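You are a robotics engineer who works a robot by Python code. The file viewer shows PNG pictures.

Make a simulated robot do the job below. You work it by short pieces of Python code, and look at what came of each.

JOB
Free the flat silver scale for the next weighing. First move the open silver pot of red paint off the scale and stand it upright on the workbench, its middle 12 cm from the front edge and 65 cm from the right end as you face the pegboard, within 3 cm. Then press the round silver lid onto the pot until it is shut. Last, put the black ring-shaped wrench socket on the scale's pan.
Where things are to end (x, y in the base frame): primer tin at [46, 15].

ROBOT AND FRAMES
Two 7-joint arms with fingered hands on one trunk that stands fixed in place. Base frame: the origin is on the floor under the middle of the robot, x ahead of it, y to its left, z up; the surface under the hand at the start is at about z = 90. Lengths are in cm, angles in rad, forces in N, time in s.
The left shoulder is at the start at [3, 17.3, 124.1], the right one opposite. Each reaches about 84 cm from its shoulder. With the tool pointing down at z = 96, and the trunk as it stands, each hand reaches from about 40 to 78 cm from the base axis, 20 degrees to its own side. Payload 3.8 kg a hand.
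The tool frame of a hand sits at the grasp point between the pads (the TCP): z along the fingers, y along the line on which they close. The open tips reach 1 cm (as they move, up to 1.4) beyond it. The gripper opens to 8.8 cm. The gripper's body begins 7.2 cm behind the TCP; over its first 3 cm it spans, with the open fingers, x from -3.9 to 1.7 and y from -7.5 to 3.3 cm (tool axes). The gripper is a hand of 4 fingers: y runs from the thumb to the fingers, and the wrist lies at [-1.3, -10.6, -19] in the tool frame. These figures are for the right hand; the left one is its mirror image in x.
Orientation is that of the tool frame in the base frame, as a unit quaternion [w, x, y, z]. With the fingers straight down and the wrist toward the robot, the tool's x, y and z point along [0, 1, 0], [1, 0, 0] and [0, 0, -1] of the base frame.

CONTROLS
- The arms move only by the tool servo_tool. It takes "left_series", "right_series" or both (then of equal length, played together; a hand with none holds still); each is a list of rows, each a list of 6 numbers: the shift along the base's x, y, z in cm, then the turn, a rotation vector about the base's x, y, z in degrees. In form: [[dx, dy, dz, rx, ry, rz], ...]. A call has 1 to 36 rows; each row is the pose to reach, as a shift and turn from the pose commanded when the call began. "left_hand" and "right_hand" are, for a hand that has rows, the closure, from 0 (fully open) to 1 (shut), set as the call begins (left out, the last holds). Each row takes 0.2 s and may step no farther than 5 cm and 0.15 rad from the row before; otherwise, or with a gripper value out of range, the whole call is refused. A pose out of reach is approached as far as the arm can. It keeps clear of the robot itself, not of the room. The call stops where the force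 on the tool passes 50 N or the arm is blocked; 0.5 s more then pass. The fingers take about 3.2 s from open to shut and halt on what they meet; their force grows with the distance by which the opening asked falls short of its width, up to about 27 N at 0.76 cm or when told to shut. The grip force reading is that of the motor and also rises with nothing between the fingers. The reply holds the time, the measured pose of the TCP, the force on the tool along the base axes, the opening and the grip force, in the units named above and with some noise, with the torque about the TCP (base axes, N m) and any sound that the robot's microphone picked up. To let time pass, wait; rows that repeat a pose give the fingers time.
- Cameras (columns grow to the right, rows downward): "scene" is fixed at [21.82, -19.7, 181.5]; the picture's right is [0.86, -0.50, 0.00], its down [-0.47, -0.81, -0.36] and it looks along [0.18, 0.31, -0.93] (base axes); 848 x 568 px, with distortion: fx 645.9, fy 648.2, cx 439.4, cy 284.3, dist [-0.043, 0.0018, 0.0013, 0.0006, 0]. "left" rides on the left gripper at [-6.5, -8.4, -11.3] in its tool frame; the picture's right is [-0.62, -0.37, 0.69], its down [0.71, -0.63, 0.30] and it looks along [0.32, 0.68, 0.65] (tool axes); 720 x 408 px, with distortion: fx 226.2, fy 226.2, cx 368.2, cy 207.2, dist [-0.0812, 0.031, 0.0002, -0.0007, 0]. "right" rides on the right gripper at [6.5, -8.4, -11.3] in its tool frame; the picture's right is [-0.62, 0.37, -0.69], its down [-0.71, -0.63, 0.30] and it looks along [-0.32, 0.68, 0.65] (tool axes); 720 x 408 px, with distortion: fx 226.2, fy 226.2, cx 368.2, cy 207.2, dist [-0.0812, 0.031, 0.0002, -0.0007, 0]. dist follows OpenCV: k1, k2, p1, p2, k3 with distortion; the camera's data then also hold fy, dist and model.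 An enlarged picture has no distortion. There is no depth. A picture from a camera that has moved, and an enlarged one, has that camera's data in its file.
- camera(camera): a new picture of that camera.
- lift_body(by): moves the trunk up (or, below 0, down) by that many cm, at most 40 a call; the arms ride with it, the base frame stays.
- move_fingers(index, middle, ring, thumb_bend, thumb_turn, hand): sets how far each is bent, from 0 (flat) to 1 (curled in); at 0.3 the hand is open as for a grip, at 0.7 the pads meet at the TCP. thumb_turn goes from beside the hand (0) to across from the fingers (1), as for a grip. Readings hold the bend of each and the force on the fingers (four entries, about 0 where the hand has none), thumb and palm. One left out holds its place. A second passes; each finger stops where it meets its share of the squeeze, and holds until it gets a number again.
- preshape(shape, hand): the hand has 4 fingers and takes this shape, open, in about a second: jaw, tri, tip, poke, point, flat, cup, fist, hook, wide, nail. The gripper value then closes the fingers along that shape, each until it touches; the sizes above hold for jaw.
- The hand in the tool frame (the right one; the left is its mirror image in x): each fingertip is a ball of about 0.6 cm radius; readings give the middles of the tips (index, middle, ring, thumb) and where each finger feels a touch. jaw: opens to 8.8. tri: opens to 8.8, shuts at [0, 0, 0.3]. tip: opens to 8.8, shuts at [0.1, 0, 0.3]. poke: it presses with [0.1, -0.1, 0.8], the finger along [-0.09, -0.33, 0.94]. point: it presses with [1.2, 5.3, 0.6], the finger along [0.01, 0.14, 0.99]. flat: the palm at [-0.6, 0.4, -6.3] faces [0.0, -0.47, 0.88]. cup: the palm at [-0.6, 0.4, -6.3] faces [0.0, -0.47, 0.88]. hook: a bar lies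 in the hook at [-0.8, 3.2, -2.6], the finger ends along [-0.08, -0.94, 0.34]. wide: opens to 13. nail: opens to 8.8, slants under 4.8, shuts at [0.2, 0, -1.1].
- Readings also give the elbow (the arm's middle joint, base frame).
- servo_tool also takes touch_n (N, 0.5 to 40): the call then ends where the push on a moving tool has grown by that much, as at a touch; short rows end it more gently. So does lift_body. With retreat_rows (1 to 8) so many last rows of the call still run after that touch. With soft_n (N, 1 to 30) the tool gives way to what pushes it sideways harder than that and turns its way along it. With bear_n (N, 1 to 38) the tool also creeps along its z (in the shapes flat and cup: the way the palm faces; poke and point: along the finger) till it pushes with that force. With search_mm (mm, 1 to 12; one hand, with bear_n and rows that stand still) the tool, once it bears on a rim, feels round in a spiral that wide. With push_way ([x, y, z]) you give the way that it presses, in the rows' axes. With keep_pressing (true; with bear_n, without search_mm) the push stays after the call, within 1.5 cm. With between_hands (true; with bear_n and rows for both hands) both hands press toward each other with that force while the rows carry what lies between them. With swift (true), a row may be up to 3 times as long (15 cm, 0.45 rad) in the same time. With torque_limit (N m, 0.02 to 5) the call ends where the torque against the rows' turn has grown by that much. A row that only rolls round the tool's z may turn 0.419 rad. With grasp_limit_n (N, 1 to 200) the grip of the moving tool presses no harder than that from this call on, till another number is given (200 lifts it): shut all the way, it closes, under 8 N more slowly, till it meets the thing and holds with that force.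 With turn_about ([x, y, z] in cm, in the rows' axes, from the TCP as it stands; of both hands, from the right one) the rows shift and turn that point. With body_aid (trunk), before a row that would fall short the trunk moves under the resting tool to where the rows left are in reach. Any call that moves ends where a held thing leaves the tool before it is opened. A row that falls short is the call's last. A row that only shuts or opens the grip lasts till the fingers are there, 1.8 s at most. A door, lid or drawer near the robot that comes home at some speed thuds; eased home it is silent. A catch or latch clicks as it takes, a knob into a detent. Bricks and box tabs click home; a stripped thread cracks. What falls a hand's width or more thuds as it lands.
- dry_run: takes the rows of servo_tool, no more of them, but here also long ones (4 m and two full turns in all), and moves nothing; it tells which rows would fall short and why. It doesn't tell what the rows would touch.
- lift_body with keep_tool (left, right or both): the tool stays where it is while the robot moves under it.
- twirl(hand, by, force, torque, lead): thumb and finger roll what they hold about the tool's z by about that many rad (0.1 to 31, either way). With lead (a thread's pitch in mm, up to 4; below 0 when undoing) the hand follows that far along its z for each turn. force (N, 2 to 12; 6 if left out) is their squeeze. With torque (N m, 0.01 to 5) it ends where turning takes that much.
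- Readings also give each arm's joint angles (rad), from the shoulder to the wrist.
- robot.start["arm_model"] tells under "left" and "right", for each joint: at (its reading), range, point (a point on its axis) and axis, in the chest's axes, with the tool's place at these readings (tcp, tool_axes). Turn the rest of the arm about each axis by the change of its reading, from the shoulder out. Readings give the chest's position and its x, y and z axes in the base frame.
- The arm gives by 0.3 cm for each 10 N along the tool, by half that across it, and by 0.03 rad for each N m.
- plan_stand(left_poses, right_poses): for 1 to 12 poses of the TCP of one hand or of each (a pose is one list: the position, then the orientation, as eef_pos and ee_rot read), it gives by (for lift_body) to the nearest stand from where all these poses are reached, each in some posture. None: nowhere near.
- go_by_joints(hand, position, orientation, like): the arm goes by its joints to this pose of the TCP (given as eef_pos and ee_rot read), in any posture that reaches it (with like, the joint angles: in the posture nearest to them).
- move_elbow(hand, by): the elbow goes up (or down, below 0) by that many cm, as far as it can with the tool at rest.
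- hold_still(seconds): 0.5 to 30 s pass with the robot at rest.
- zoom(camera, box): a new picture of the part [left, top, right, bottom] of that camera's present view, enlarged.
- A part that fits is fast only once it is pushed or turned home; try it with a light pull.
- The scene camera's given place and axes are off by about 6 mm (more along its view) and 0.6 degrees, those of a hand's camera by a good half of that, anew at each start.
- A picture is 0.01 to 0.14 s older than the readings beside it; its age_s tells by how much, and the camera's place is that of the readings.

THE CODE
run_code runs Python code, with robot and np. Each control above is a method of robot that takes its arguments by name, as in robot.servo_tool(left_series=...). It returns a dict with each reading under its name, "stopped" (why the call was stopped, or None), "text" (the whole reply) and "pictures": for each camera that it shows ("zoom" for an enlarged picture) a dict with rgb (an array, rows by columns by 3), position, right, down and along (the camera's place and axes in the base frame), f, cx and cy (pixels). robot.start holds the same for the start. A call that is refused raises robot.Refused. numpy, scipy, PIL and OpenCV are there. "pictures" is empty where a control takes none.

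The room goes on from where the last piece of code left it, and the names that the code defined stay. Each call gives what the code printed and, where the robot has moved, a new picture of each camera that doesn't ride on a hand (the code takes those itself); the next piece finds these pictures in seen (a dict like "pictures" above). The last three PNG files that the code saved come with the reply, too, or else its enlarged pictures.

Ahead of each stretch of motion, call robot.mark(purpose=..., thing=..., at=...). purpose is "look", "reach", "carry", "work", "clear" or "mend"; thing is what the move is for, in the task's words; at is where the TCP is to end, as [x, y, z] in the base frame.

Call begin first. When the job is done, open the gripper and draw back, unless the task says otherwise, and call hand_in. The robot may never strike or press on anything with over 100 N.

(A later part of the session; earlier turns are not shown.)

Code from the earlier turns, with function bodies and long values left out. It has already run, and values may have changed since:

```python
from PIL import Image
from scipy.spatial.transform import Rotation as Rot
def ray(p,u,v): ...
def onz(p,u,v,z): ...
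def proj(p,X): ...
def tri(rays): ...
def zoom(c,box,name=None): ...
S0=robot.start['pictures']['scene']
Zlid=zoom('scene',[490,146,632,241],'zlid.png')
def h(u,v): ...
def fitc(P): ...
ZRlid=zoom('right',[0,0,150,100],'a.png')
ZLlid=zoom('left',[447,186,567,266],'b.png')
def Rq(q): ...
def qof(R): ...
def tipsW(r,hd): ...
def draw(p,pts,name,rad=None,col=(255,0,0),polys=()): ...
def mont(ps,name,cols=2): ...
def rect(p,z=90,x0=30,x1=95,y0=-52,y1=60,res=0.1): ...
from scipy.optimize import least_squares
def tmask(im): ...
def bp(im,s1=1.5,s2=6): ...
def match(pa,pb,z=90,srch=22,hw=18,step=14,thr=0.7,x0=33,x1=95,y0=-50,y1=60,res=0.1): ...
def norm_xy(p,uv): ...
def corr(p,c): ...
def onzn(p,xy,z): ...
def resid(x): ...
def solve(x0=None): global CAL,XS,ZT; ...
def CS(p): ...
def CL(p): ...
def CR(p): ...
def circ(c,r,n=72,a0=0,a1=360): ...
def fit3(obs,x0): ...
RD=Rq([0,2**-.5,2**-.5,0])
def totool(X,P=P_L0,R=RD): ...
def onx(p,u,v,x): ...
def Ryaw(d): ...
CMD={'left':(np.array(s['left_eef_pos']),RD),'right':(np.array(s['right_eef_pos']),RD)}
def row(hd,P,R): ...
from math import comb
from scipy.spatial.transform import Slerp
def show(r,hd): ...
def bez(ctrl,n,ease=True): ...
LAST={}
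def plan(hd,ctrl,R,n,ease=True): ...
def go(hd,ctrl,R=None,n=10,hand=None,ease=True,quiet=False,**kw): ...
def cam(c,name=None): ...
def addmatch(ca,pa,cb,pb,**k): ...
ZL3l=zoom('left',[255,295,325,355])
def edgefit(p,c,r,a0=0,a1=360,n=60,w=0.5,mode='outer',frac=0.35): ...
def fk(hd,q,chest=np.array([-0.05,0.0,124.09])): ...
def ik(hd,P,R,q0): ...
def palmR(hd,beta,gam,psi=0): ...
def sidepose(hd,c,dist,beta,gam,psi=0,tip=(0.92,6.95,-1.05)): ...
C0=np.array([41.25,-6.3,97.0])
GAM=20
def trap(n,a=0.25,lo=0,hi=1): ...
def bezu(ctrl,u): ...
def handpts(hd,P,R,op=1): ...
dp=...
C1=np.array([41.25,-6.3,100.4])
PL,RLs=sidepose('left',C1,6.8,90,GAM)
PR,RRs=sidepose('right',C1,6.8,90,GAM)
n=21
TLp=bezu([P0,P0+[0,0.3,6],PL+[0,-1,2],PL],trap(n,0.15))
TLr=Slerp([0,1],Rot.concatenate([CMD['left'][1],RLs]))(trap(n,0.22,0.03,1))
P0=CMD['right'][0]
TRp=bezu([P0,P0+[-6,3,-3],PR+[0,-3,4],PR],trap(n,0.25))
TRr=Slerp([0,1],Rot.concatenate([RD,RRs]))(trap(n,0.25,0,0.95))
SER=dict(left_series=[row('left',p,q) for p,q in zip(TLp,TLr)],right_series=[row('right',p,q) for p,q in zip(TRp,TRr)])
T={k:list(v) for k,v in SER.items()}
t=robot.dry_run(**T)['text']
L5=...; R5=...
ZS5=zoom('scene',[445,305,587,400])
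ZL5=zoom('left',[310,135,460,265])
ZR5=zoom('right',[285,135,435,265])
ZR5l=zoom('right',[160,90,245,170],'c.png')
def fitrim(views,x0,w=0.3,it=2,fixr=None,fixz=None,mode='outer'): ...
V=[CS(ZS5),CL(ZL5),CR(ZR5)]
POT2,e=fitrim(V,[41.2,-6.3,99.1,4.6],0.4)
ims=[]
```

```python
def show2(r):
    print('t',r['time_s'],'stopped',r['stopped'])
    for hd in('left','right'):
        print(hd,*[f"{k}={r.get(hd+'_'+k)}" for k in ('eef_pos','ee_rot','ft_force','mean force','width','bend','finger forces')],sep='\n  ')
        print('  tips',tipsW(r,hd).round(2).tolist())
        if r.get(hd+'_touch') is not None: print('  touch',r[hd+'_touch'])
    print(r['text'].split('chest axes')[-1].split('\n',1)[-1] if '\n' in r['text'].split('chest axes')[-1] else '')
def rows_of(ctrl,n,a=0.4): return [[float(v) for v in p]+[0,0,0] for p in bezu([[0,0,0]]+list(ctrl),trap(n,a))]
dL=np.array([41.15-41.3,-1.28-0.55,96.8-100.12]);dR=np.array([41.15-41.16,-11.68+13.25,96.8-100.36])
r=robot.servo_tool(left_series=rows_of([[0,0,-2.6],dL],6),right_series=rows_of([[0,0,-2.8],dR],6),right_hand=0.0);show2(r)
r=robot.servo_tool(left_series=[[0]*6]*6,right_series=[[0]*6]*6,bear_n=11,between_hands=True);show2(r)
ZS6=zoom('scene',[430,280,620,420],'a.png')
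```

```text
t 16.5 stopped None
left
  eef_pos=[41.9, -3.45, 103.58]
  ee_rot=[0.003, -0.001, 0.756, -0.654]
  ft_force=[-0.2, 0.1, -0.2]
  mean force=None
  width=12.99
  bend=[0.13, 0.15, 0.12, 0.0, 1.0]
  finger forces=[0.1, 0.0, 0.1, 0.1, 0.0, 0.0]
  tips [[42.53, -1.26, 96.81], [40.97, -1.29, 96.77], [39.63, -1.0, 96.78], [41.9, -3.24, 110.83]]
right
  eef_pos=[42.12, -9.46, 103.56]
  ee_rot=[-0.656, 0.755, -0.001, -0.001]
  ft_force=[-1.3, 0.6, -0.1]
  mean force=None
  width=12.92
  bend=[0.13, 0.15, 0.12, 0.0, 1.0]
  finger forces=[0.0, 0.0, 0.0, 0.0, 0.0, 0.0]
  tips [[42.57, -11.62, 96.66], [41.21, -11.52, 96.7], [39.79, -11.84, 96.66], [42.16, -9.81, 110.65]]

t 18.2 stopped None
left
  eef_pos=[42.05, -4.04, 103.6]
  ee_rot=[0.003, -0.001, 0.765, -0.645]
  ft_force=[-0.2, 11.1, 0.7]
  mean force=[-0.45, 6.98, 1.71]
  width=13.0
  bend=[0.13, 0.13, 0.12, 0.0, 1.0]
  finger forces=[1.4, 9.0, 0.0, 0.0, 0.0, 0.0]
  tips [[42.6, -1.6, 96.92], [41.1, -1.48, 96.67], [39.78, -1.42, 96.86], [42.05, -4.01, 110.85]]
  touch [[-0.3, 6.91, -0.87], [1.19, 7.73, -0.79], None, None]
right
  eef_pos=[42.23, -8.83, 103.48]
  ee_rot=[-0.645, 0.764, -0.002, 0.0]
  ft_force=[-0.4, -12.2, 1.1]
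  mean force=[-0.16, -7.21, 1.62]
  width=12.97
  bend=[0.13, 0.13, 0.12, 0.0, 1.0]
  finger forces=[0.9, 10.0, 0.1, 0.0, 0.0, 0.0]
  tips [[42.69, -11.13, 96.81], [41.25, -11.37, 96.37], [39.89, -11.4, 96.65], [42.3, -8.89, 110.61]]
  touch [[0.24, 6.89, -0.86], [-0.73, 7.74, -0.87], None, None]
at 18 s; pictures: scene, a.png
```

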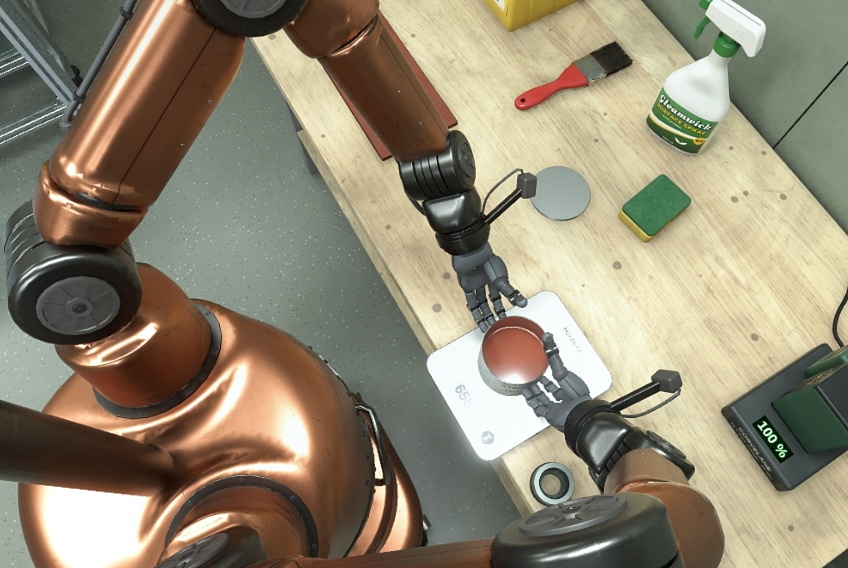

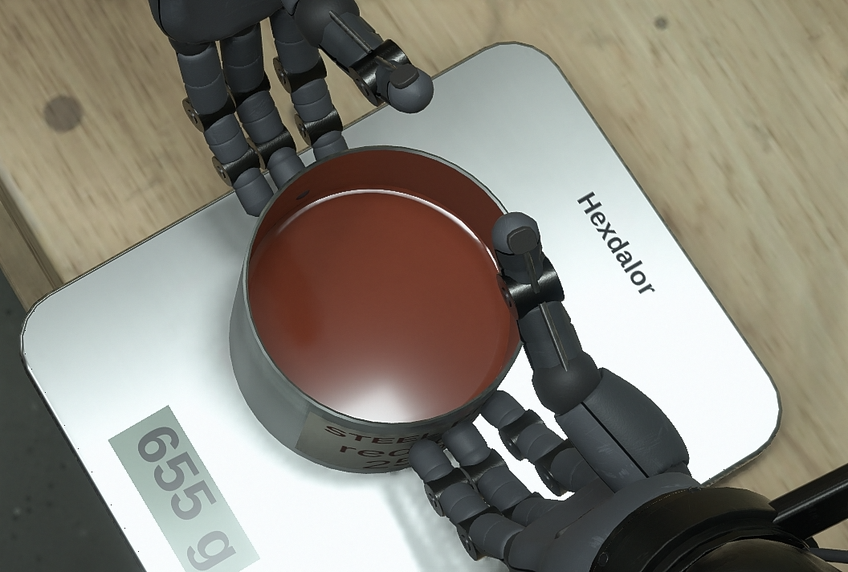

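```python
def mid(r): return [float(a) for a in (np.array(r['left_eef_pos'])-np.array(r['right_eef_pos']))/2]
D=np.array([45.9-41.15,15.05+6.45,-1.9])
robot.mark(purpose='carry',thing='open silver pot of red paint',at=[float(a) for a in np.array(r['right_eef_pos'])+D])
rw=rows_of([[0,0,1.2]],4)
r=robot.servo_tool(left_series=rw,right_series=rw,bear_n=11,between_hands=True,turn_about=mid(r));show2(r)
def potviews(c,name='t.png',rad=7.5,fix=4.6):
    V=[]
    for cn,C in(('scene',CS),('left',CL),('right',CR)):
        p=C(cam(cn));uv=proj(p,np.r_[circ(c,rad,12),circ(np.array(c[:3])-[0,0,7.5],5,12)])
        H,W=p['rgb'].shape[:2];b=[max(0,uv[:,0].min()),max(0,uv[:,1].min()),min(W,uv[:,0].max()),min(H,uv[:,1].max())]
        V.append(C(zoom(cn,[int(a) for a in b])))
    return V
def overlay(V,polys,name='t.png',pts=[],rad=None):
    ims=[]
    for v in V:
        draw(v,pts,name,rad,polys=polys);ims.append(np.array(Image.open(name)))
    mont(ims,name)
c=POT2+[0,0,1.1,0];V=potviews(c);x,e=fitrim(V,c,0.5);print(x,e);overlay(V,[circ(x,x[3])])
```

```text
t 19.5 stopped None
left
  eef_pos=[41.98, -4.08, 104.51]
  ee_rot=[0.004, -0.002, 0.766, -0.643]
  ft_force=[-1.1, 12.4, -2.5]
  mean force=None
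  width=13.0
  bend=[0.14, 0.14, 0.12, 0.0, 1.0]
  finger forces=[1.5, 11.1, 0.0, 0.1, 0.1, 0.1]
  tips [[42.53, -1.69, 97.79], [41.04, -1.55, 97.52], [39.7, -1.43, 97.78], [41.97, -4.09, 111.76]]
  touch [[-0.24, 6.87, -0.81], [1.03, 7.62, -0.72], None, None]
right
  eef_pos=[42.28, -8.9, 104.51]
  ee_rot=[-0.643, 0.766, -0.002, 0.002]
  ft_force=[0.3, -11.6, -1.6]
  mean force=None
  width=12.91
  bend=[0.13, 0.14, 0.12, 0.0, 1.0]
  finger forces=[0.5, 12.0, 0.0, 0.0, 0.0, 0.1]
  tips [[42.75, -11.24, 97.85], [41.26, -11.34, 97.62], [39.96, -11.5, 97.69], [42.33, -8.92, 111.64]]
  touch [[0.31, 6.9, -0.7], [-0.8, 7.61, -0.74], None, None]

[ 41.26  -6.37 100.49   4.56] 0.03494950800700458
at 19 s; pictures: scene, t.png
```

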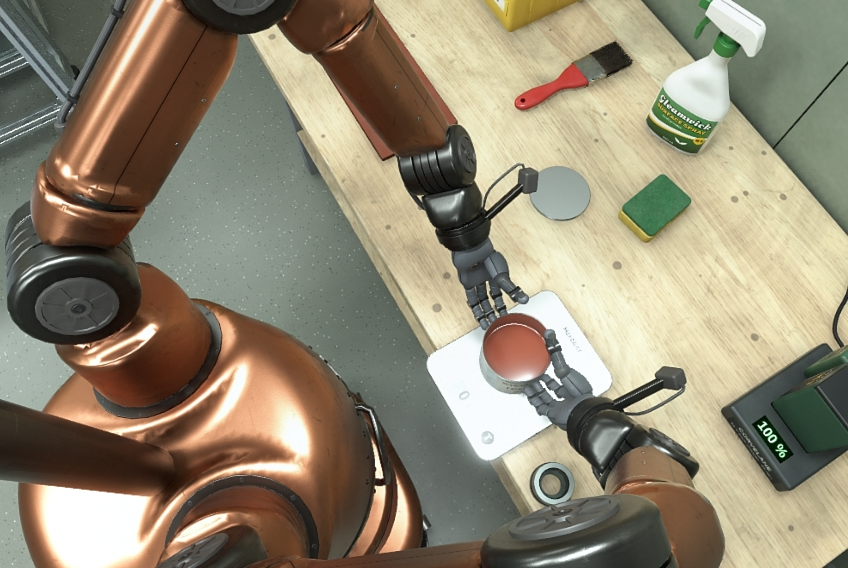

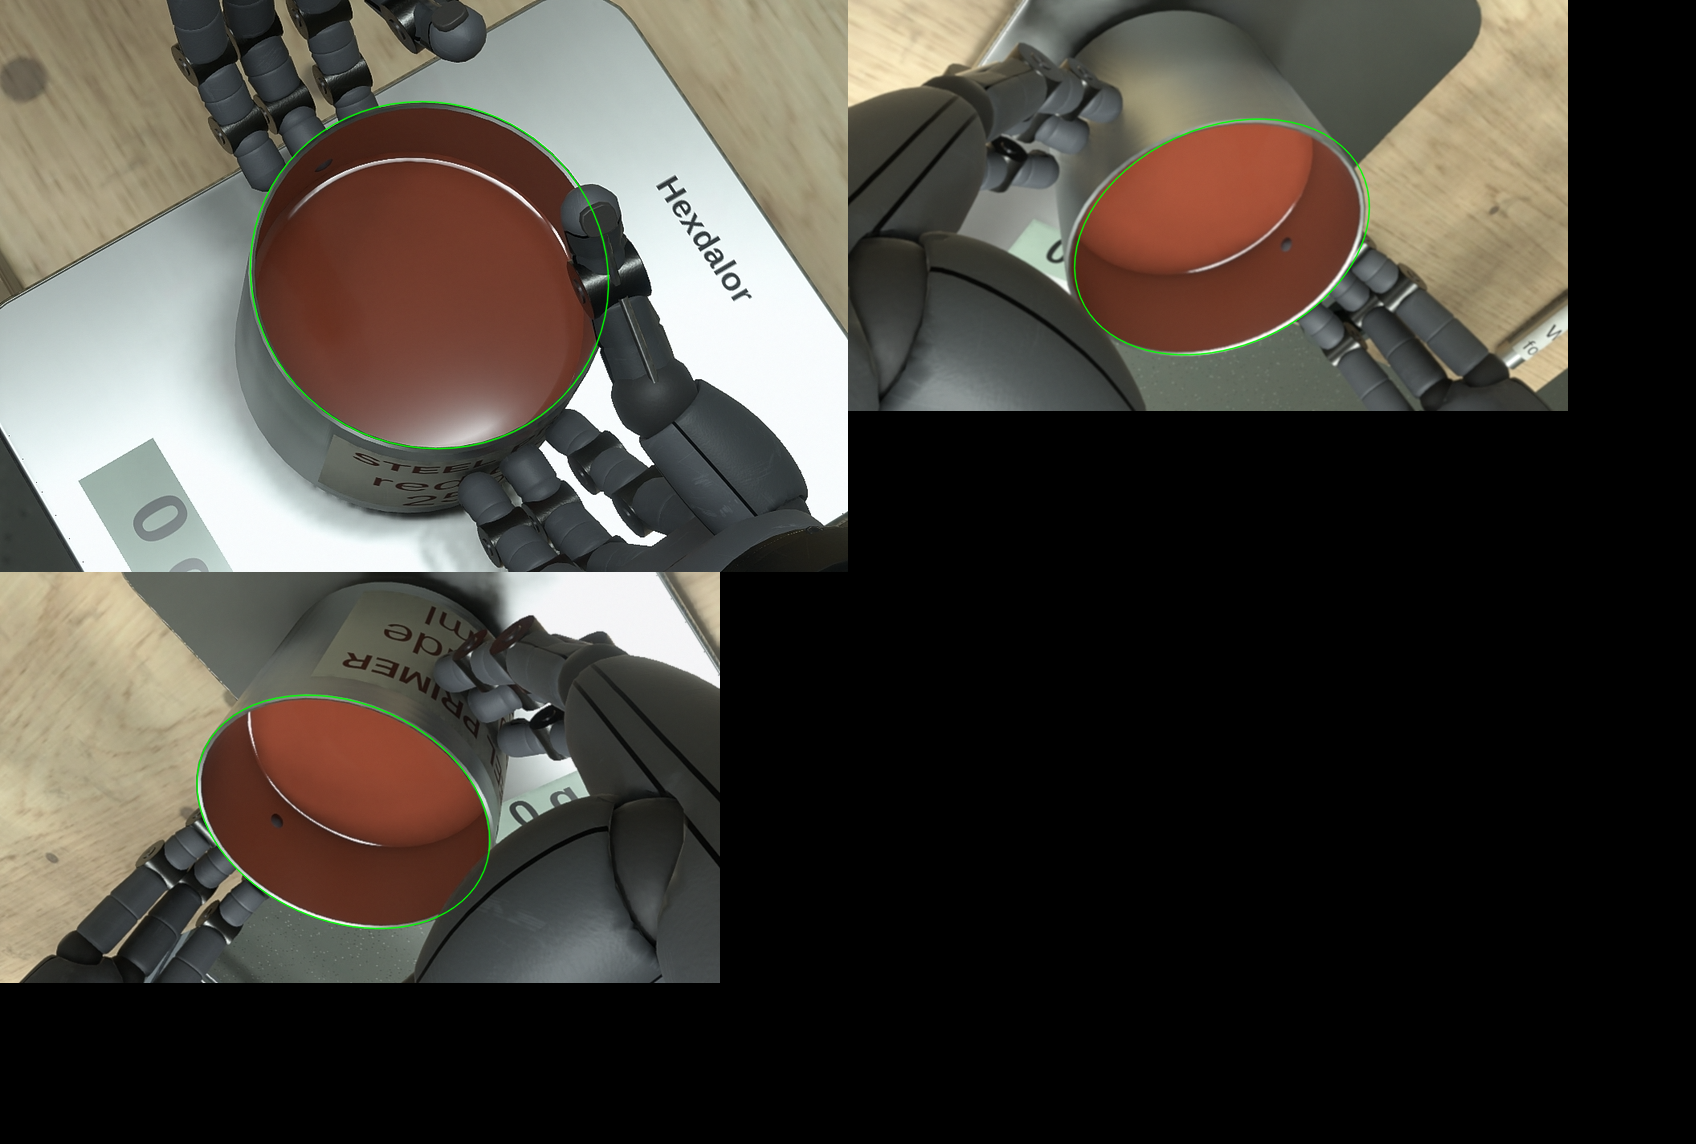

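```python
n=20;u=trap(n,0.4);w=trap(n,0.5,0.55,1.0)
rw=[[float(D[0]*a),float(D[1]*a),float(0.3*min(1,(i+1)/4)*(1-b)-2.1*b),0,0,0] for i,(a,b) in enumerate(zip(u,w))]
r=robot.servo_tool(left_series=rw,right_series=rw,bear_n=11,between_hands=True,turn_about=mid(r));show2(r)
m=(tipsW(r,'left')[1]+tipsW(r,'right')[1])/2
c=np.r_[m[:2],m[2]+2.75,4.6];V=potviews(c);x,e=fitrim(V,c,0.5,fixr=4.6);print(x,e);overlay(V,[circ(x,x[3]),circ(x[:3]-[0,0,7.45],x[3])])
```

```text
t 24.0 stopped None
left
  eef_pos=[46.72, 15.15, 102.79]
  ee_rot=[0.003, -0.003, 0.754, -0.657]
  ft_force=[-0.3, 1.6, -0.5]
  mean force=None
  width=12.93
  bend=[0.13, 0.15, 0.12, 0.0, 1.0]
  finger forces=[0.0, 0.0, 0.0, 0.1, 0.1, 0.0]
  tips [[47.26, 17.3, 95.99], [45.83, 17.24, 95.92], [44.42, 17.55, 95.98], [46.58, 15.34, 110.01]]
  touch [None, None, None, [-0.05, -7.06, -0.81]]
right
  eef_pos=[46.96, 14.92, 102.75]
  ee_rot=[-0.656, 0.755, -0.001, -0.002]
  ft_force=[-0.6, -3.0, 0.2]
  mean force=None
  width=12.95
  bend=[0.13, 0.15, 0.12, 0.0, 1.0]
  finger forces=[1.3, 0.0, 0.0, 0.1, 0.0, 0.0]
  tips [[47.41, 12.81, 96.02], [45.98, 12.84, 95.87], [44.62, 12.54, 95.85], [47.04, 14.65, 109.88]]
  touch [[0.56, 7.01, -0.8], None, None, [-0.13, -7.21, -0.79]]

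[46.18 15.1  99.17  4.6 ] 0.050128158058035055
at 24 s; pictures: scene, t.png
```

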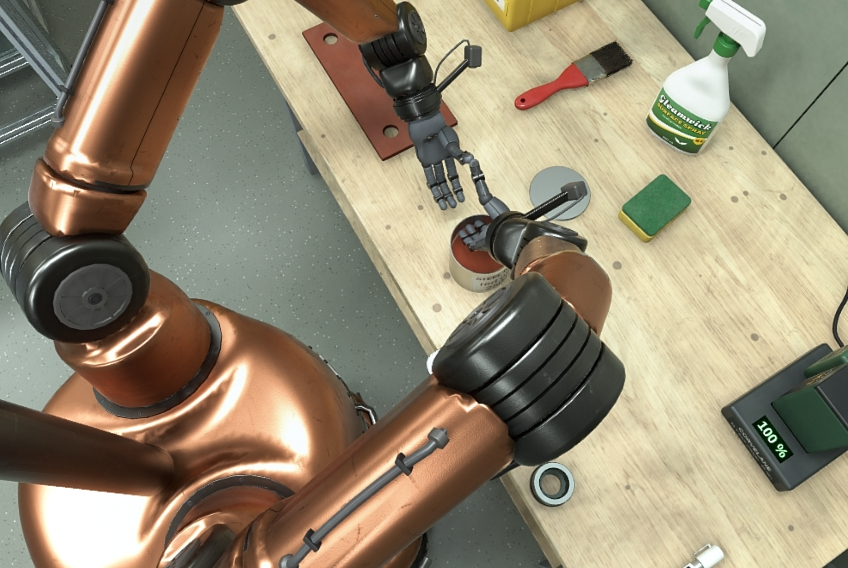

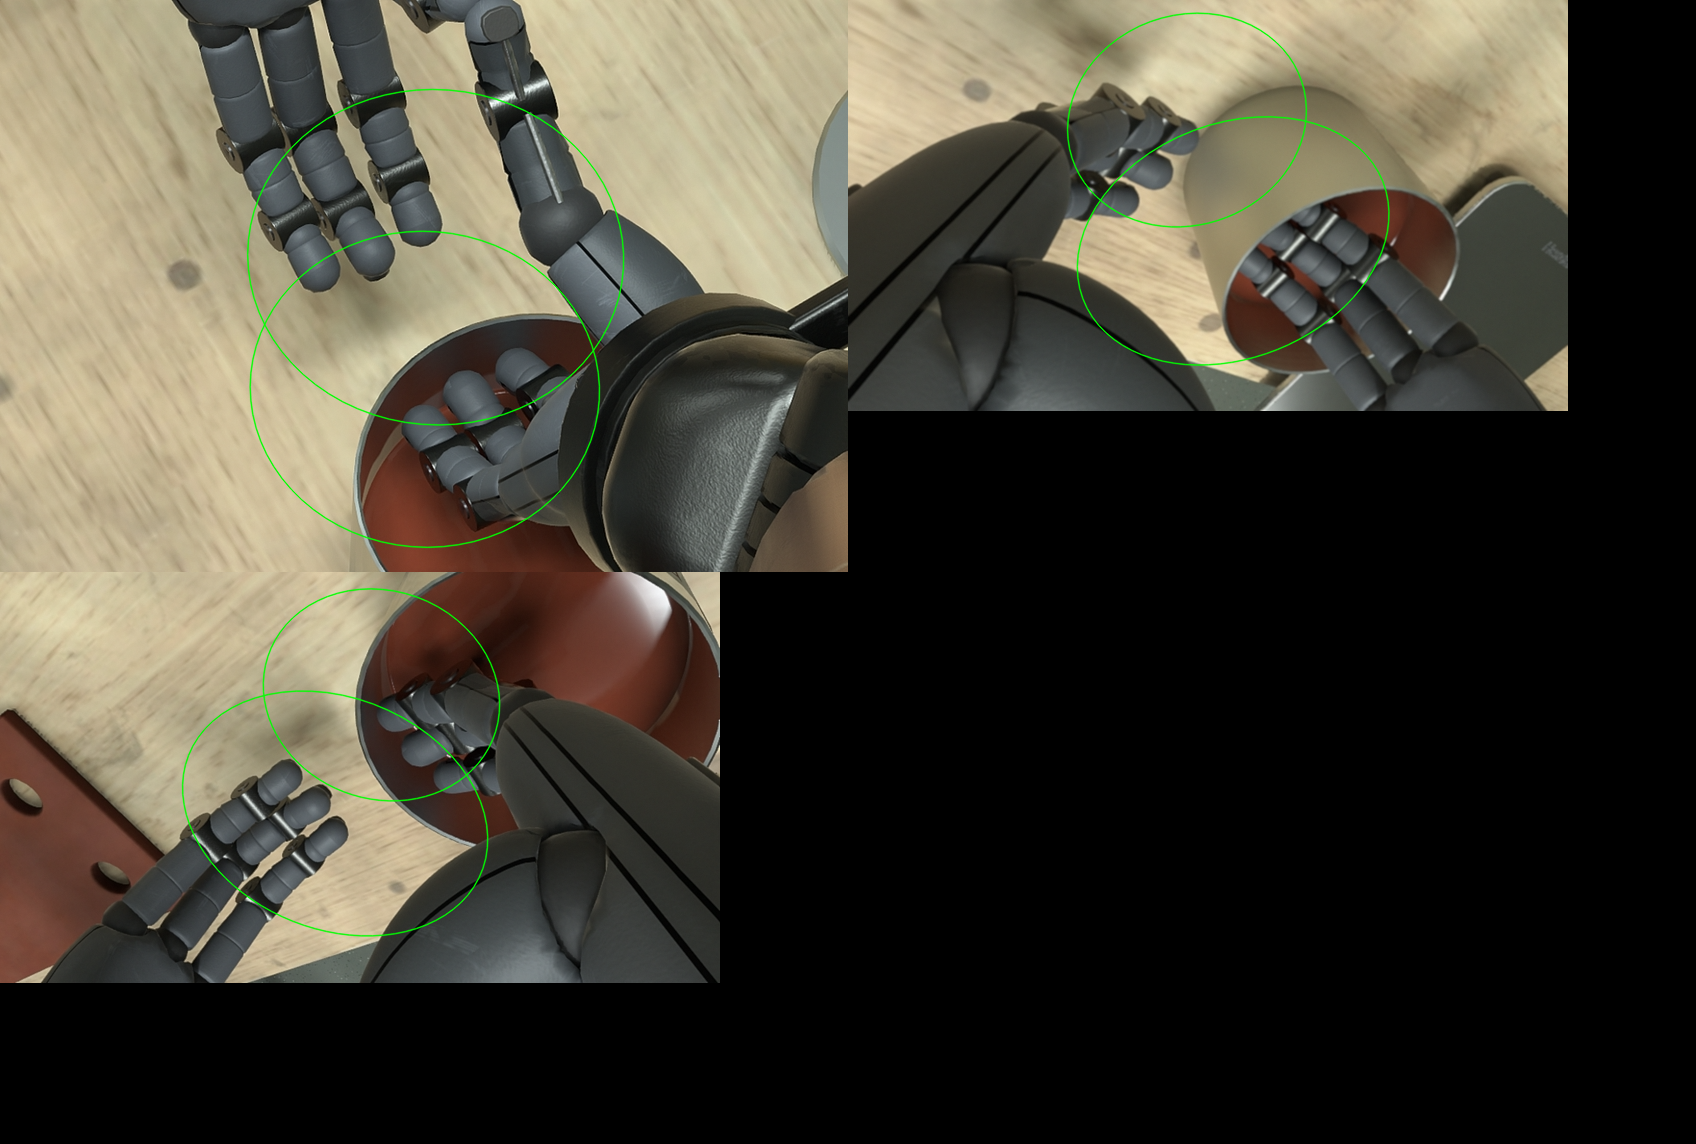

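```python
print(r['text'])
c=np.array([45.5,8.8,97.4,4.6]);V=potviews(c,rad=9)
overlay(V,[circ(c,4.6),circ([c[0],c[1],90],4.6)])
ZS7=zoom('scene',[390,170,640,420],'a.png')
L7=cam('left');R7=cam('right');mont([L7,R7],'b.png',cols=1)
```

```text
time_s: 24.0
left_eef_pos: [46.72, 15.15, 102.79]
left_ee_rot: [0.003, -0.003, 0.754, -0.657]
left_ft_force: [-0.3, 1.6, -0.5]
left_moment: [-0.13, 0.01, -0.01]
left_width: 12.93
left_grasp_force: 0.0
left_shape: wide
left_bend: [0.13, 0.15, 0.12, 0.0, 1.0]
left_finger forces: [0.0, 0.0, 0.0, 0.1, 0.1, 0.0]
left_fingertips: [[-0.55, 7.03, -1.19], [0.88, 7.09, -1.14], [2.28, 7.08, -1.46], [0.13, -7.13, -1.18]]
left_touch: [-, -, -, [-0.05, -7.06, -0.81]]
left_joint angles: [0.253, 0.813, -0.178, 1.723, 0.693, 0.923, 0.672]
left_elbow: [27.63, 30.59, 140.03]
right_eef_pos: [46.96, 14.92, 102.75]
right_ee_rot: [-0.656, 0.755, -0.001, -0.002]
right_ft_force: [-0.6, -3.0, 0.2]
right_moment: [0.05, -0.01, -0.02]
right_width: 12.95
right_grasp_force: 0.1
right_shape: wide
right_bend: [0.13, 0.15, 0.12, 0.0, 1.0]
right_finger forces: [1.3, 0.0, 0.0, 0.1, 0.0, 0.0]
right_fingertips: [[0.48, 6.96, -1.15], [-0.95, 7.11, -1.1], [-2.31, 7.17, -1.39], [0.05, -7.02, -1.26]]
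right_touch: [[0.56, 7.01, -0.8], -, -, [-0.13, -7.21, -0.79]]
right_joint angles: [-0.278, 1.035, -0.028, 1.723, 1.07, 0.511, 0.857]
right_elbow: [31.28, -14.55, 139.44]
left joints allow a turn about the tool's z of: [3.84, -1.396]
right joints allow a turn about the tool's z of: [2.269, -0.175]
trunk travel left (down, up): [-24.8, 34.2]
chest position: [-0.05, 0.01, 124.09]
chest axes: [[1.0, 0.0, -0.0002], [0.0, 1.0, 0.0001], [0.0002, -0.0001, 1.0]]
at 24 s; pictures: t.png, a.png, b.png
```

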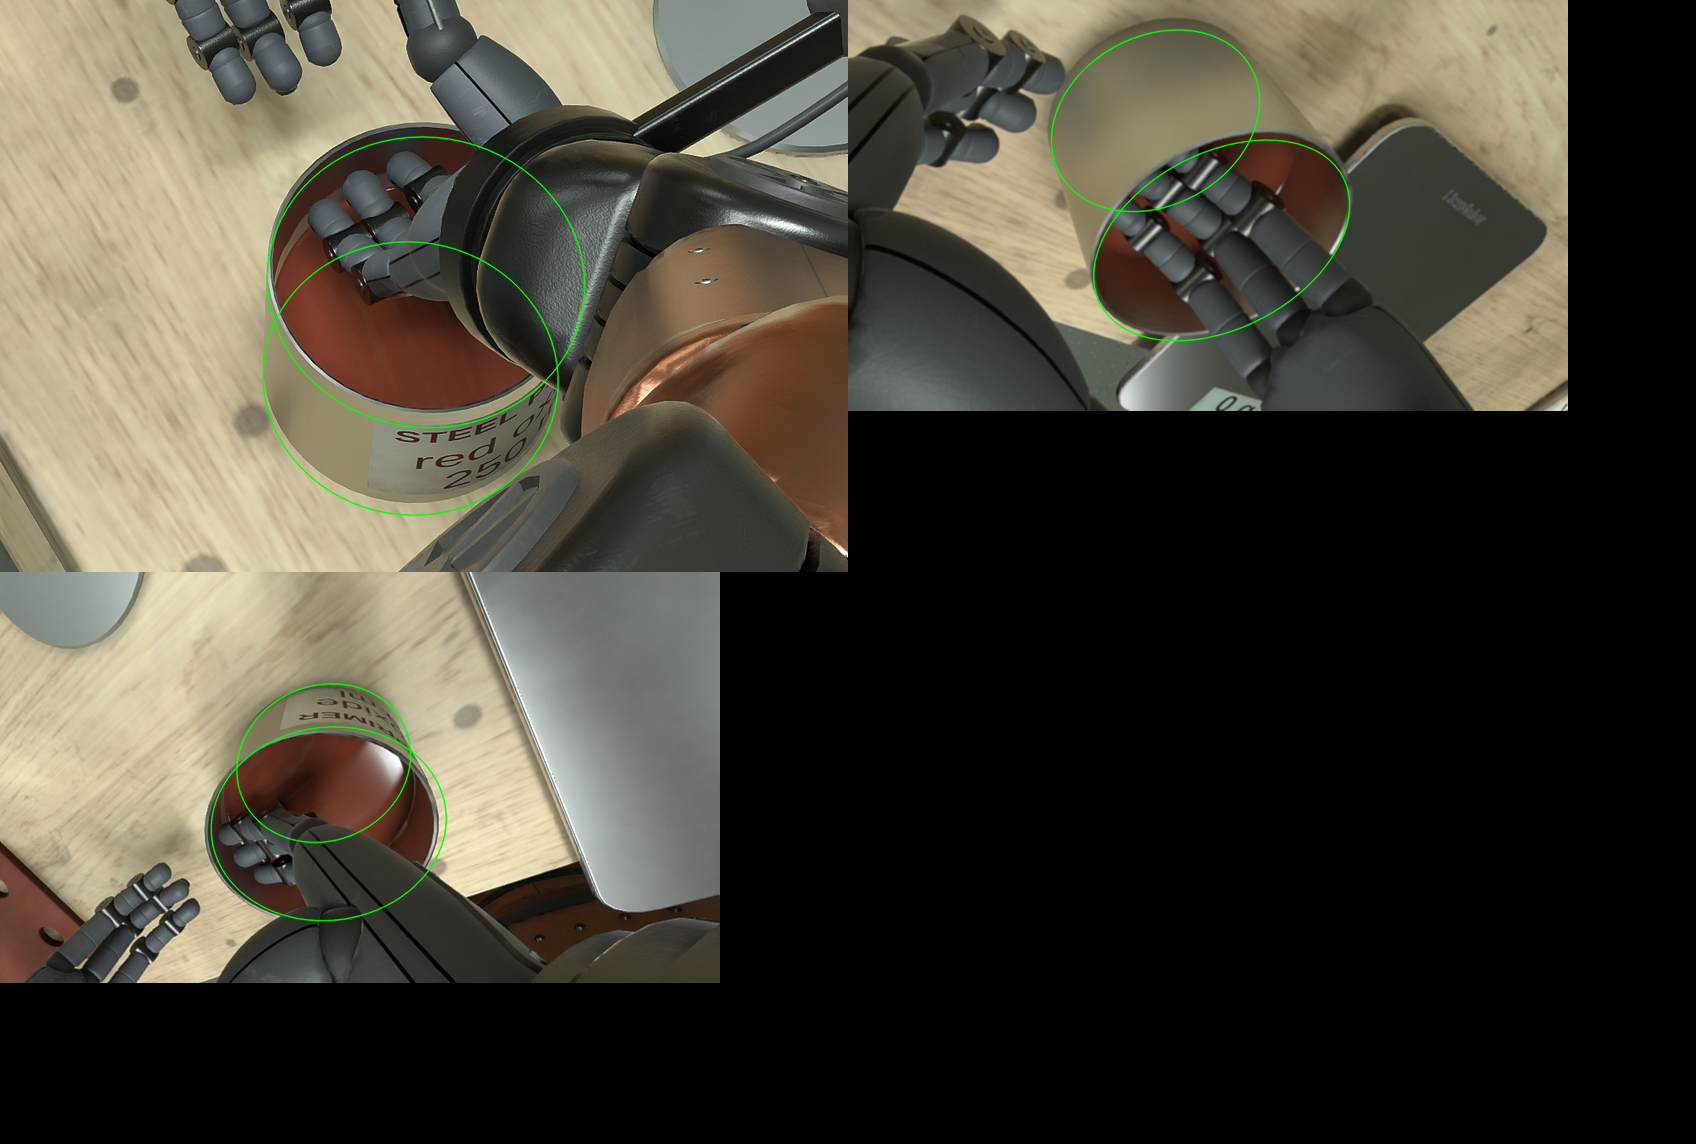

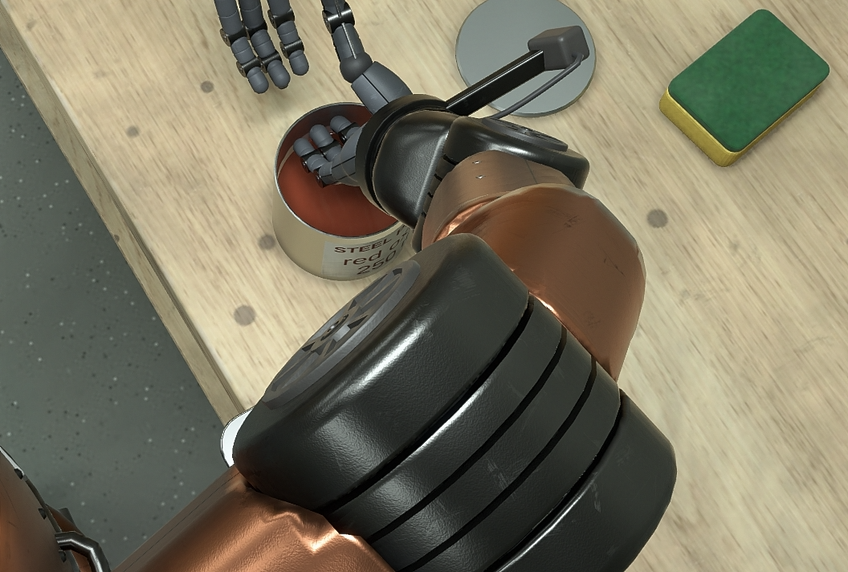

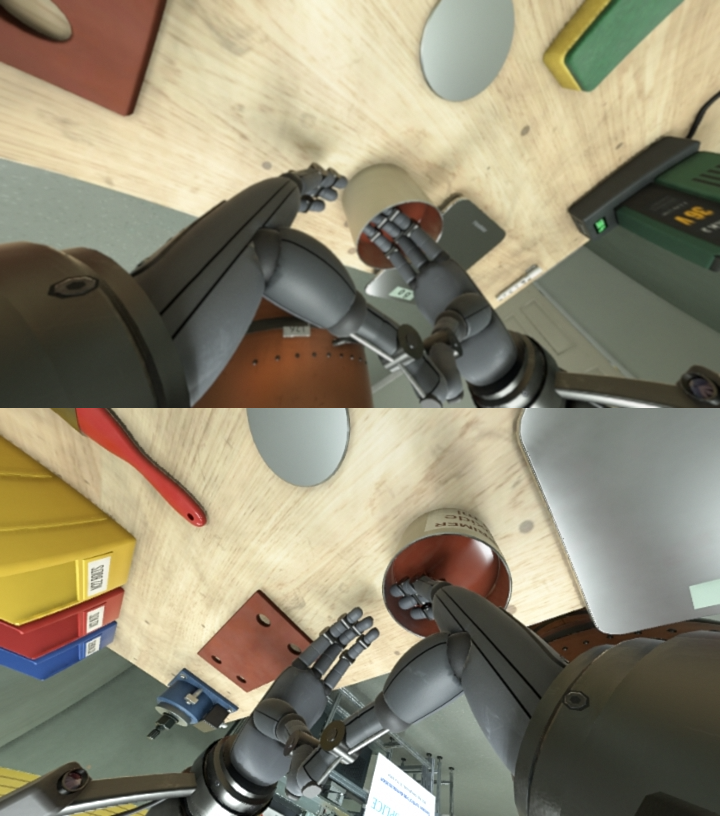

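```python
ptsS=[(269,265),(400,123),(300,172),(430,413),(320,378),(520,390)]
ptsL=[(1091-848,265),(1255-848,131),(1352-848,196),(1175-848,335),(1150-848,177)]
ptsR=[(205,830-572),(326,731-572),(439,822-572),(240,762-572),(412,760-572),(235,897-572)]
x,e=fit3([(V[0],ptsS),(V[1],ptsL),(V[2],ptsR)],[45.7,9.2,97.4,4.6]);print(x,e);POT3=x
ZL7l=zoom('left',[410,0,530,110]);ZR7l=zoom('right',[240,0,360,90])
ZR7f=zoom('right',[325,190,390,245]);ZL7f=zoom('left',[298,160,358,215])
mont([ZL7l,ZR7l,ZR7f,ZL7f],'a.png')
VL=[CS(Zlid),CL(ZLlid),CR(ZRlid),CL(ZL3l),CR(ZR5l)]
x,e=fitrim(VL,[63.2,13.1,90.5,4.75],0.5,it=3);print('lid far edges',x,e)
for v in VL: print(fitrim([v],x,fixz=x[2],fixr=x[3]))
LID=x
overlay(VL+[CL(ZL7l)],[circ(x,x[3]),circ([*x[:2],ZT],x[3]+0.1)],'b.png')
```

```text
[45.66  9.08 97.61  4.63] 0.10909466953397551
lid far edges [62.92 13.05 90.45  4.81] 0.02676162707233498
(array([62.98, 13.01, 90.45,  4.81]), np.float64(0.011271722152321306))
(array([62.92, 13.07, 90.45,  4.81]), np.float64(0.004390401372098562))
(array([62.99, 12.9 , 90.45,  4.81]), np.float64(0.0054280130831667606))
(array([62.85, 13.22, 90.45,  4.81]), np.float64(0.014050417631997103))
(array([62.89, 13.05, 90.45,  4.81]), np.float64(0.013352291757022794))
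at 24 s; pictures: a.png, b.png
```

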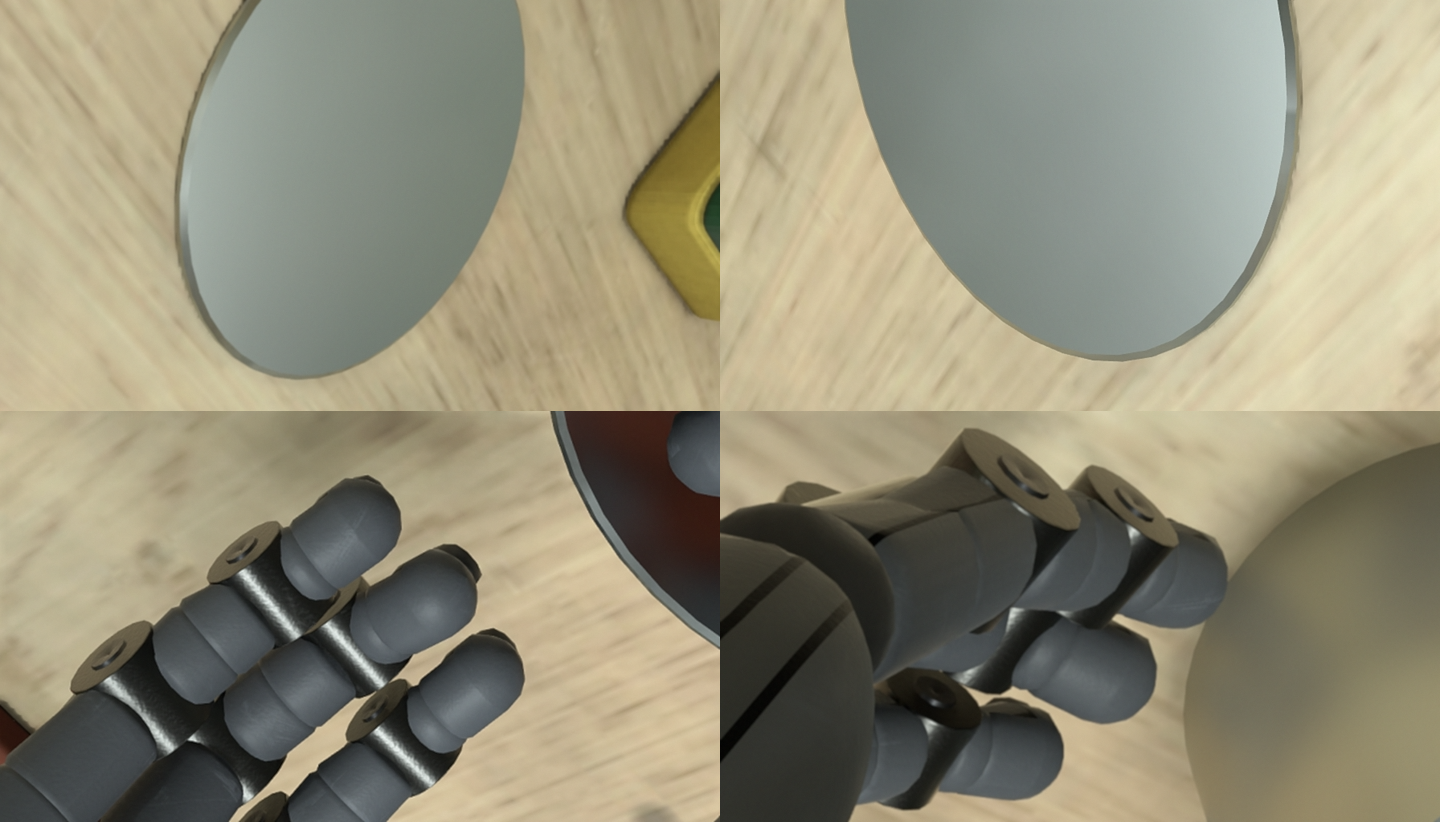

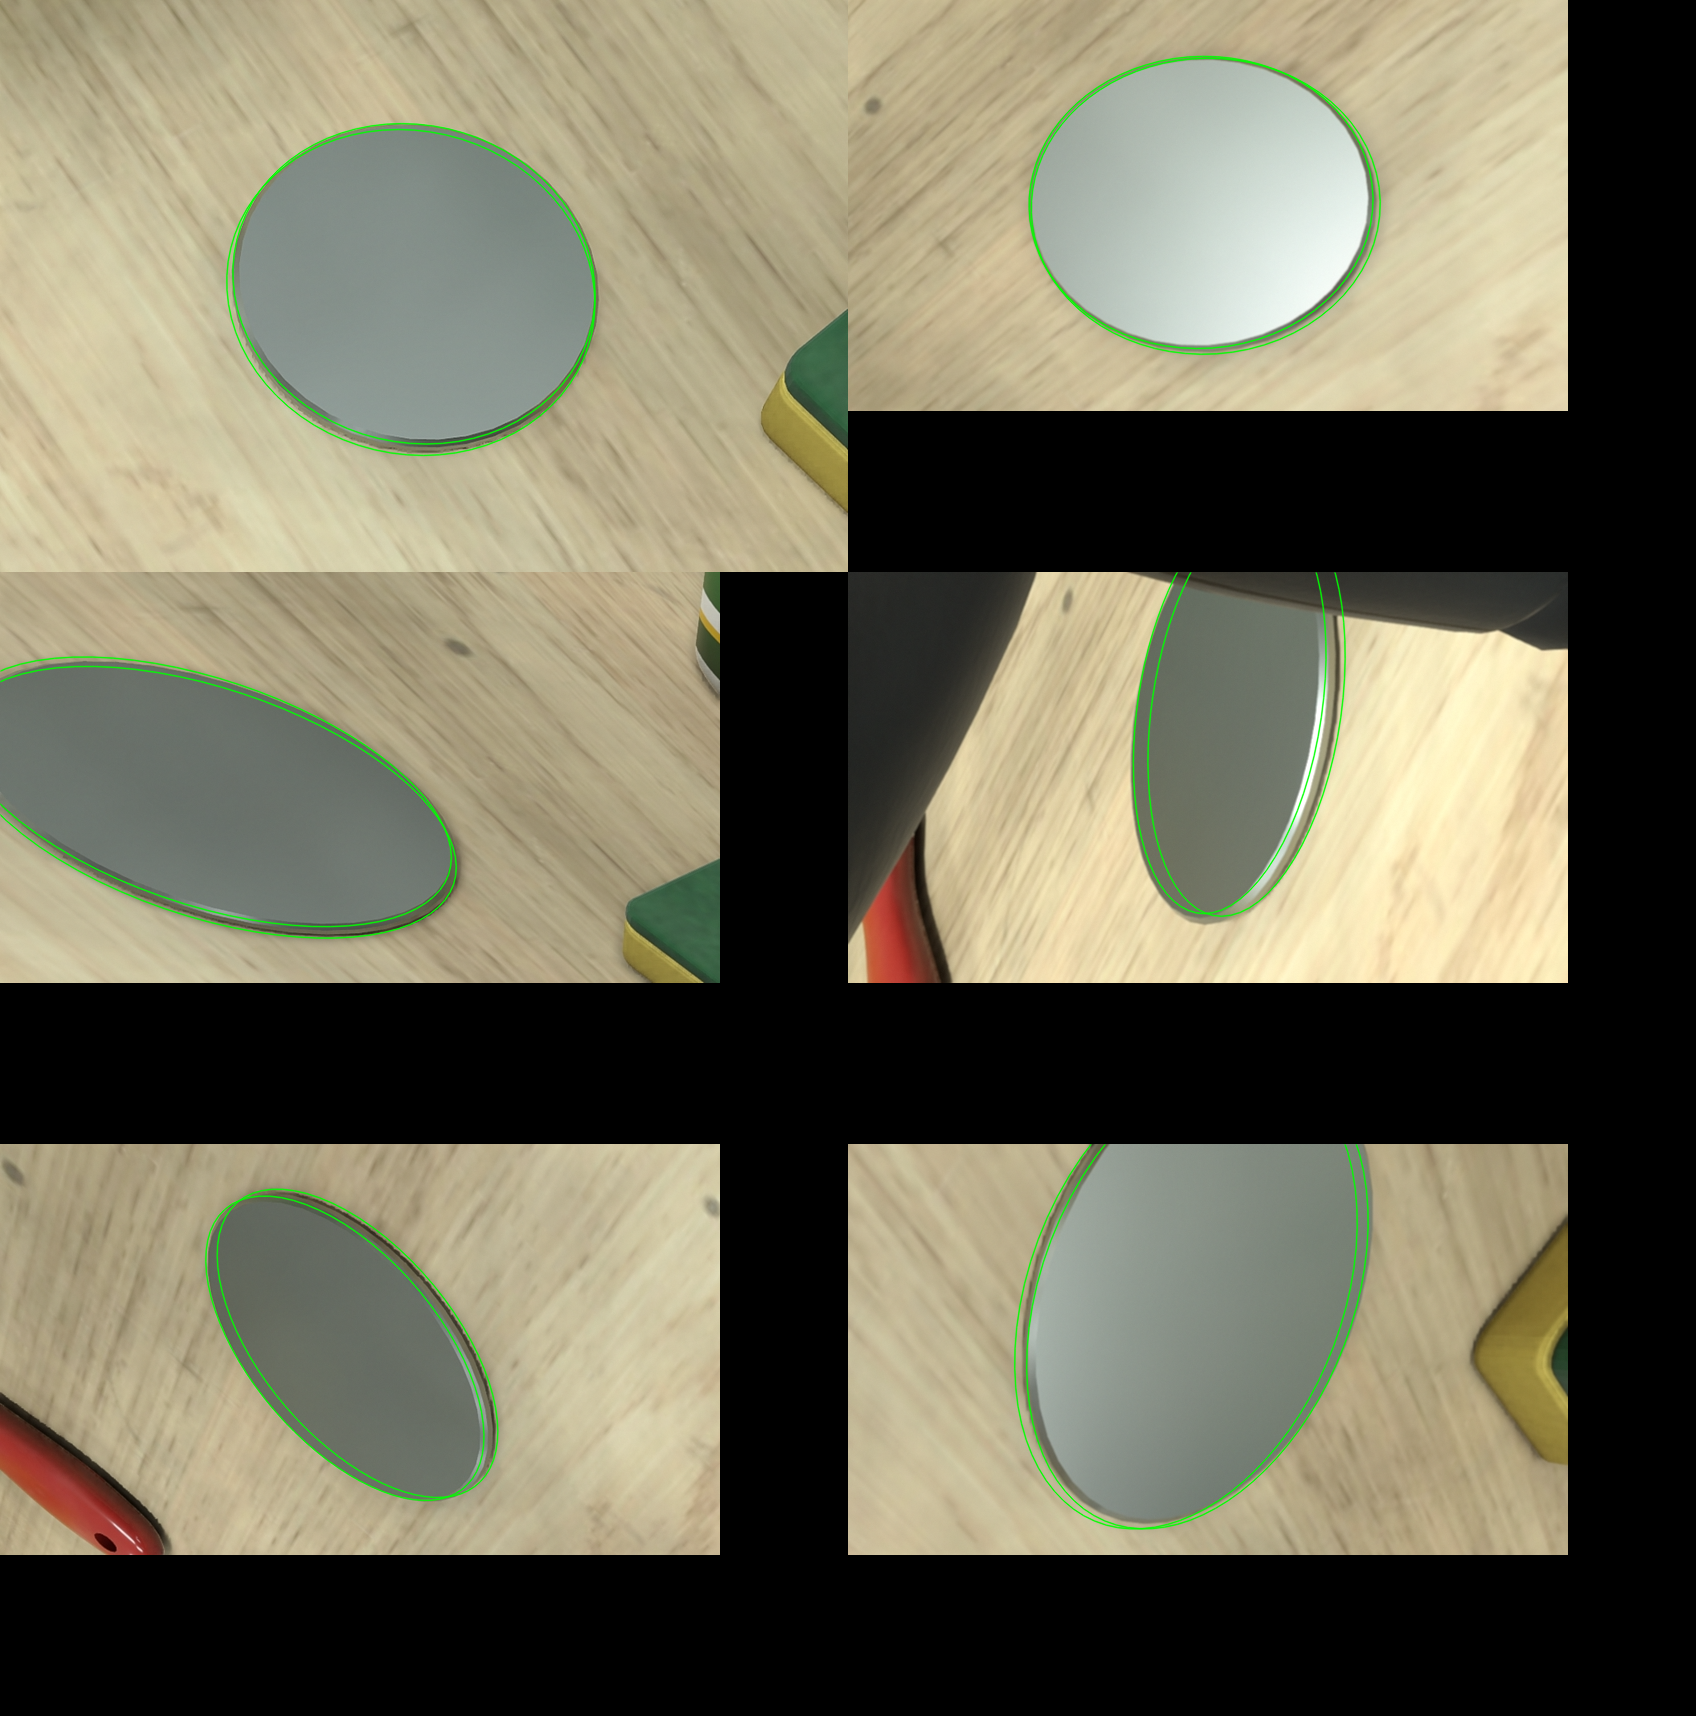

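```python
CMD['left']=(np.array(r['left_eef_pos']),RLs);CMD['right']=(np.array(r['right_eef_pos']),RRs)
RLid=Ryaw(-20)*Rot.from_euler('y',3,degrees=True)
print('tips rel',RLid.apply([[-.47,5.3,0.0],[.93,5.3,.1],[2.3,5.3,-.2],[0,-5.35,-.1]]))
PLid=np.array([62.92,13.07,94.5])-RLid.apply([0.15,0,0])
n=22
P0=CMD['left'][0]
TLp=bezu([P0,P0+[3,7,4],PLid+[0,6,9],PLid],trap(n,0.2));TLr=Slerp([0,1],Rot.concatenate([RLs,RLid]))(trap(n,0.22,0.05,1))
from scipy.interpolate import CubicSpline, PchipInterpolator
def spl(way,u):
    way=np.array(way,float);d=np.r_[0,np.cumsum(np.linalg.norm(np.diff(way,axis=0),axis=1))];return PchipInterpolator(d/d[-1],way)(u)
P0=CMD['right'][0];t0=np.array([45.98,12.84,95.9])
way=np.array([t0,[45.8,11.2,98.3],[45.5,8,99.6],[45.1,4.3,99.3],[45.0,3.0,97.2],[44.97,3.2,93.8]])
TRp=P0+spl(way,trap(n,0.25))-t0;TRr=Rot.concatenate([RRs]*n)
def hp(hd,P,R):
    sg=1 if hd=='left' else -1
    pts=[[sg*x,7.05,-1.2] for x in(-.5,.93,2.3)]+[[sg*x,y,z] for x in(-.5,2.3) for y,z in((2.4,-6),(4.7,-3.6))]+[[0,-7.05,-1.17],[0,-4,-5],[-6.5*sg,-8.4,-11.3],[-3.5*sg,-7.5,-12.5],[1.3*sg,-10.6,-19],[1.3*sg,-5,-12]]
    return P+R.apply(pts)
def dpot(a,c):
    rad=np.linalg.norm(a[:,:2]-c[:2],axis=1);return np.hypot(rad-4.6,np.maximum(a[:,2]-97.5,0)).min()
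for i in range(n):
    a=hp('left',TLp[i],TLr[i]);b=hp('right',TRp[i],TRr[i])
    print(i,TLp[i],b[1],round(dpot(a,POT3),2),round(dpot(b,POT3),2),'hands',round(np.linalg.norm(a[:,None]-b[None],axis=2).min(),2),'minz',round(a[:,2].min(),1))
b=hp('right',TRp[-1]+[0,6.9,0],RRs);print(np.linalg.norm(a[:,None]-b[None],axis=2).min())
SER=dict(left_series=[row('left',p,q) for p,q in zip(TLp,TLr)],right_series=[row('right',p,q) for p,q in zip(TRp,TRr)])
T={k:list(v) for k,v in SER.items()};T['left_series'].append(T['left_series'][-1]);T['right_series'].append(row('right',TRp[-1]+[0,6.9,0],RRs))
print(robot.dry_run(**T)['text'])
```

```text
tips rel [[ 4.82 -2.25 -0.02]
 [ 5.3  -0.94 -0.05]
 [ 5.76  0.34  0.32]
 [-5.03  1.82  0.1 ]]
0 [ 46.81  15.35 102.9 ] [46.02 12.7  96.07] 3.84 0.57 hands 0.85 minz 96.1
1 [ 47.09  15.88 103.2 ] [46.   12.54 96.44] 4.45 0.72 hands 1.48 minz 96.4
2 [ 47.6   16.61 103.59] [45.97 12.25 96.99] 5.43 0.99 hands 2.35 minz 96.8
3 [ 48.33  17.36 103.97] [45.92 11.82 97.62] 6.65 1.39 hands 3.36 minz 97.2
4 [ 49.22  18.   104.26] [45.87 11.27 98.21] 7.99 2.0 hands 4.39 minz 97.5
5 [ 50.21  18.49 104.42] [45.8  10.61 98.68] 9.35 2.68 hands 5.47 minz 97.9
6 [ 51.28  18.83 104.47] [45.73  9.81 99.13] 10.71 3.35 hands 6.69 minz 98.2
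7 [ 52.41  19.04 104.4 ] [45.65  8.94 99.47] 12.03 3.73 hands 7.96 minz 98.5
8 [ 53.57  19.12 104.22] [45.56  8.06 99.63] 13.31 3.53 hands 9.22 minz 98.7
9 [ 54.75  19.07 103.92] [45.47  7.16 99.62] 13.32 3.0 hands 10.47 minz 98.9
10 [ 55.93  18.91 103.51] [45.36  6.19 99.58] 12.71 2.43 hands 11.82 minz 99.0
11 [ 57.08  18.64 102.99] [45.26  5.25 99.5 ] 12.02 2.03 hands 13.17 minz 99.1
12 [ 58.19  18.26 102.36] [45.17  4.45 99.39] 11.27 1.89 hands 14.43 minz 99.1
13 [ 59.23  17.79 101.63] [45.12  3.82 99.1 ] 10.48 1.75 hands 15.23 minz 99.0
14 [ 60.18  17.23 100.79] [45.08  3.23 98.3 ] 9.71 1.51 hands 14.47 minz 98.8
15 [61.01 16.58 99.84] [45.05  2.92 97.37] 8.98 1.6 hands 13.47 minz 98.5
16 [61.72 15.86 98.79] [45.04  2.91 96.54] 8.37 1.6 hands 12.18 minz 98.1
17 [62.28 15.07 97.65] [45.03  2.93 95.71] 7.93 1.59 hands 10.85 minz 97.6
18 [62.65 14.26 96.47] [45.02  2.98 94.96] 7.73 1.54 hands 9.64 minz 97.0
19 [62.82 13.57 95.44] [45.02  3.04 94.36] 7.7 1.48 hands 8.74 minz 96.4
20 [62.87 13.09 94.74] [45.02  3.09 93.97] 7.67 1.43 hands 8.24 minz 95.9
21 [62.87 12.93 94.49] [45.02  3.11 93.84] 7.65 1.41 hands 8.09 minz 95.7
6.743144617053901
every row is in reach
left fingertips at the last pose, as now bent (base frame): [[69.3, 10.0, 95.7], [69.9, 11.3, 95.6], [70.4, 12.6, 96.0], [56.3, 15.4, 95.8]]
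right fingertips at the last pose, as now bent (base frame): [[46.3, 10.1, 93.9], [44.9, 10.2, 93.8], [43.5, 9.9, 93.8], [45.8, 12.0, 107.9]]
at 24 s; pictures: scene
```

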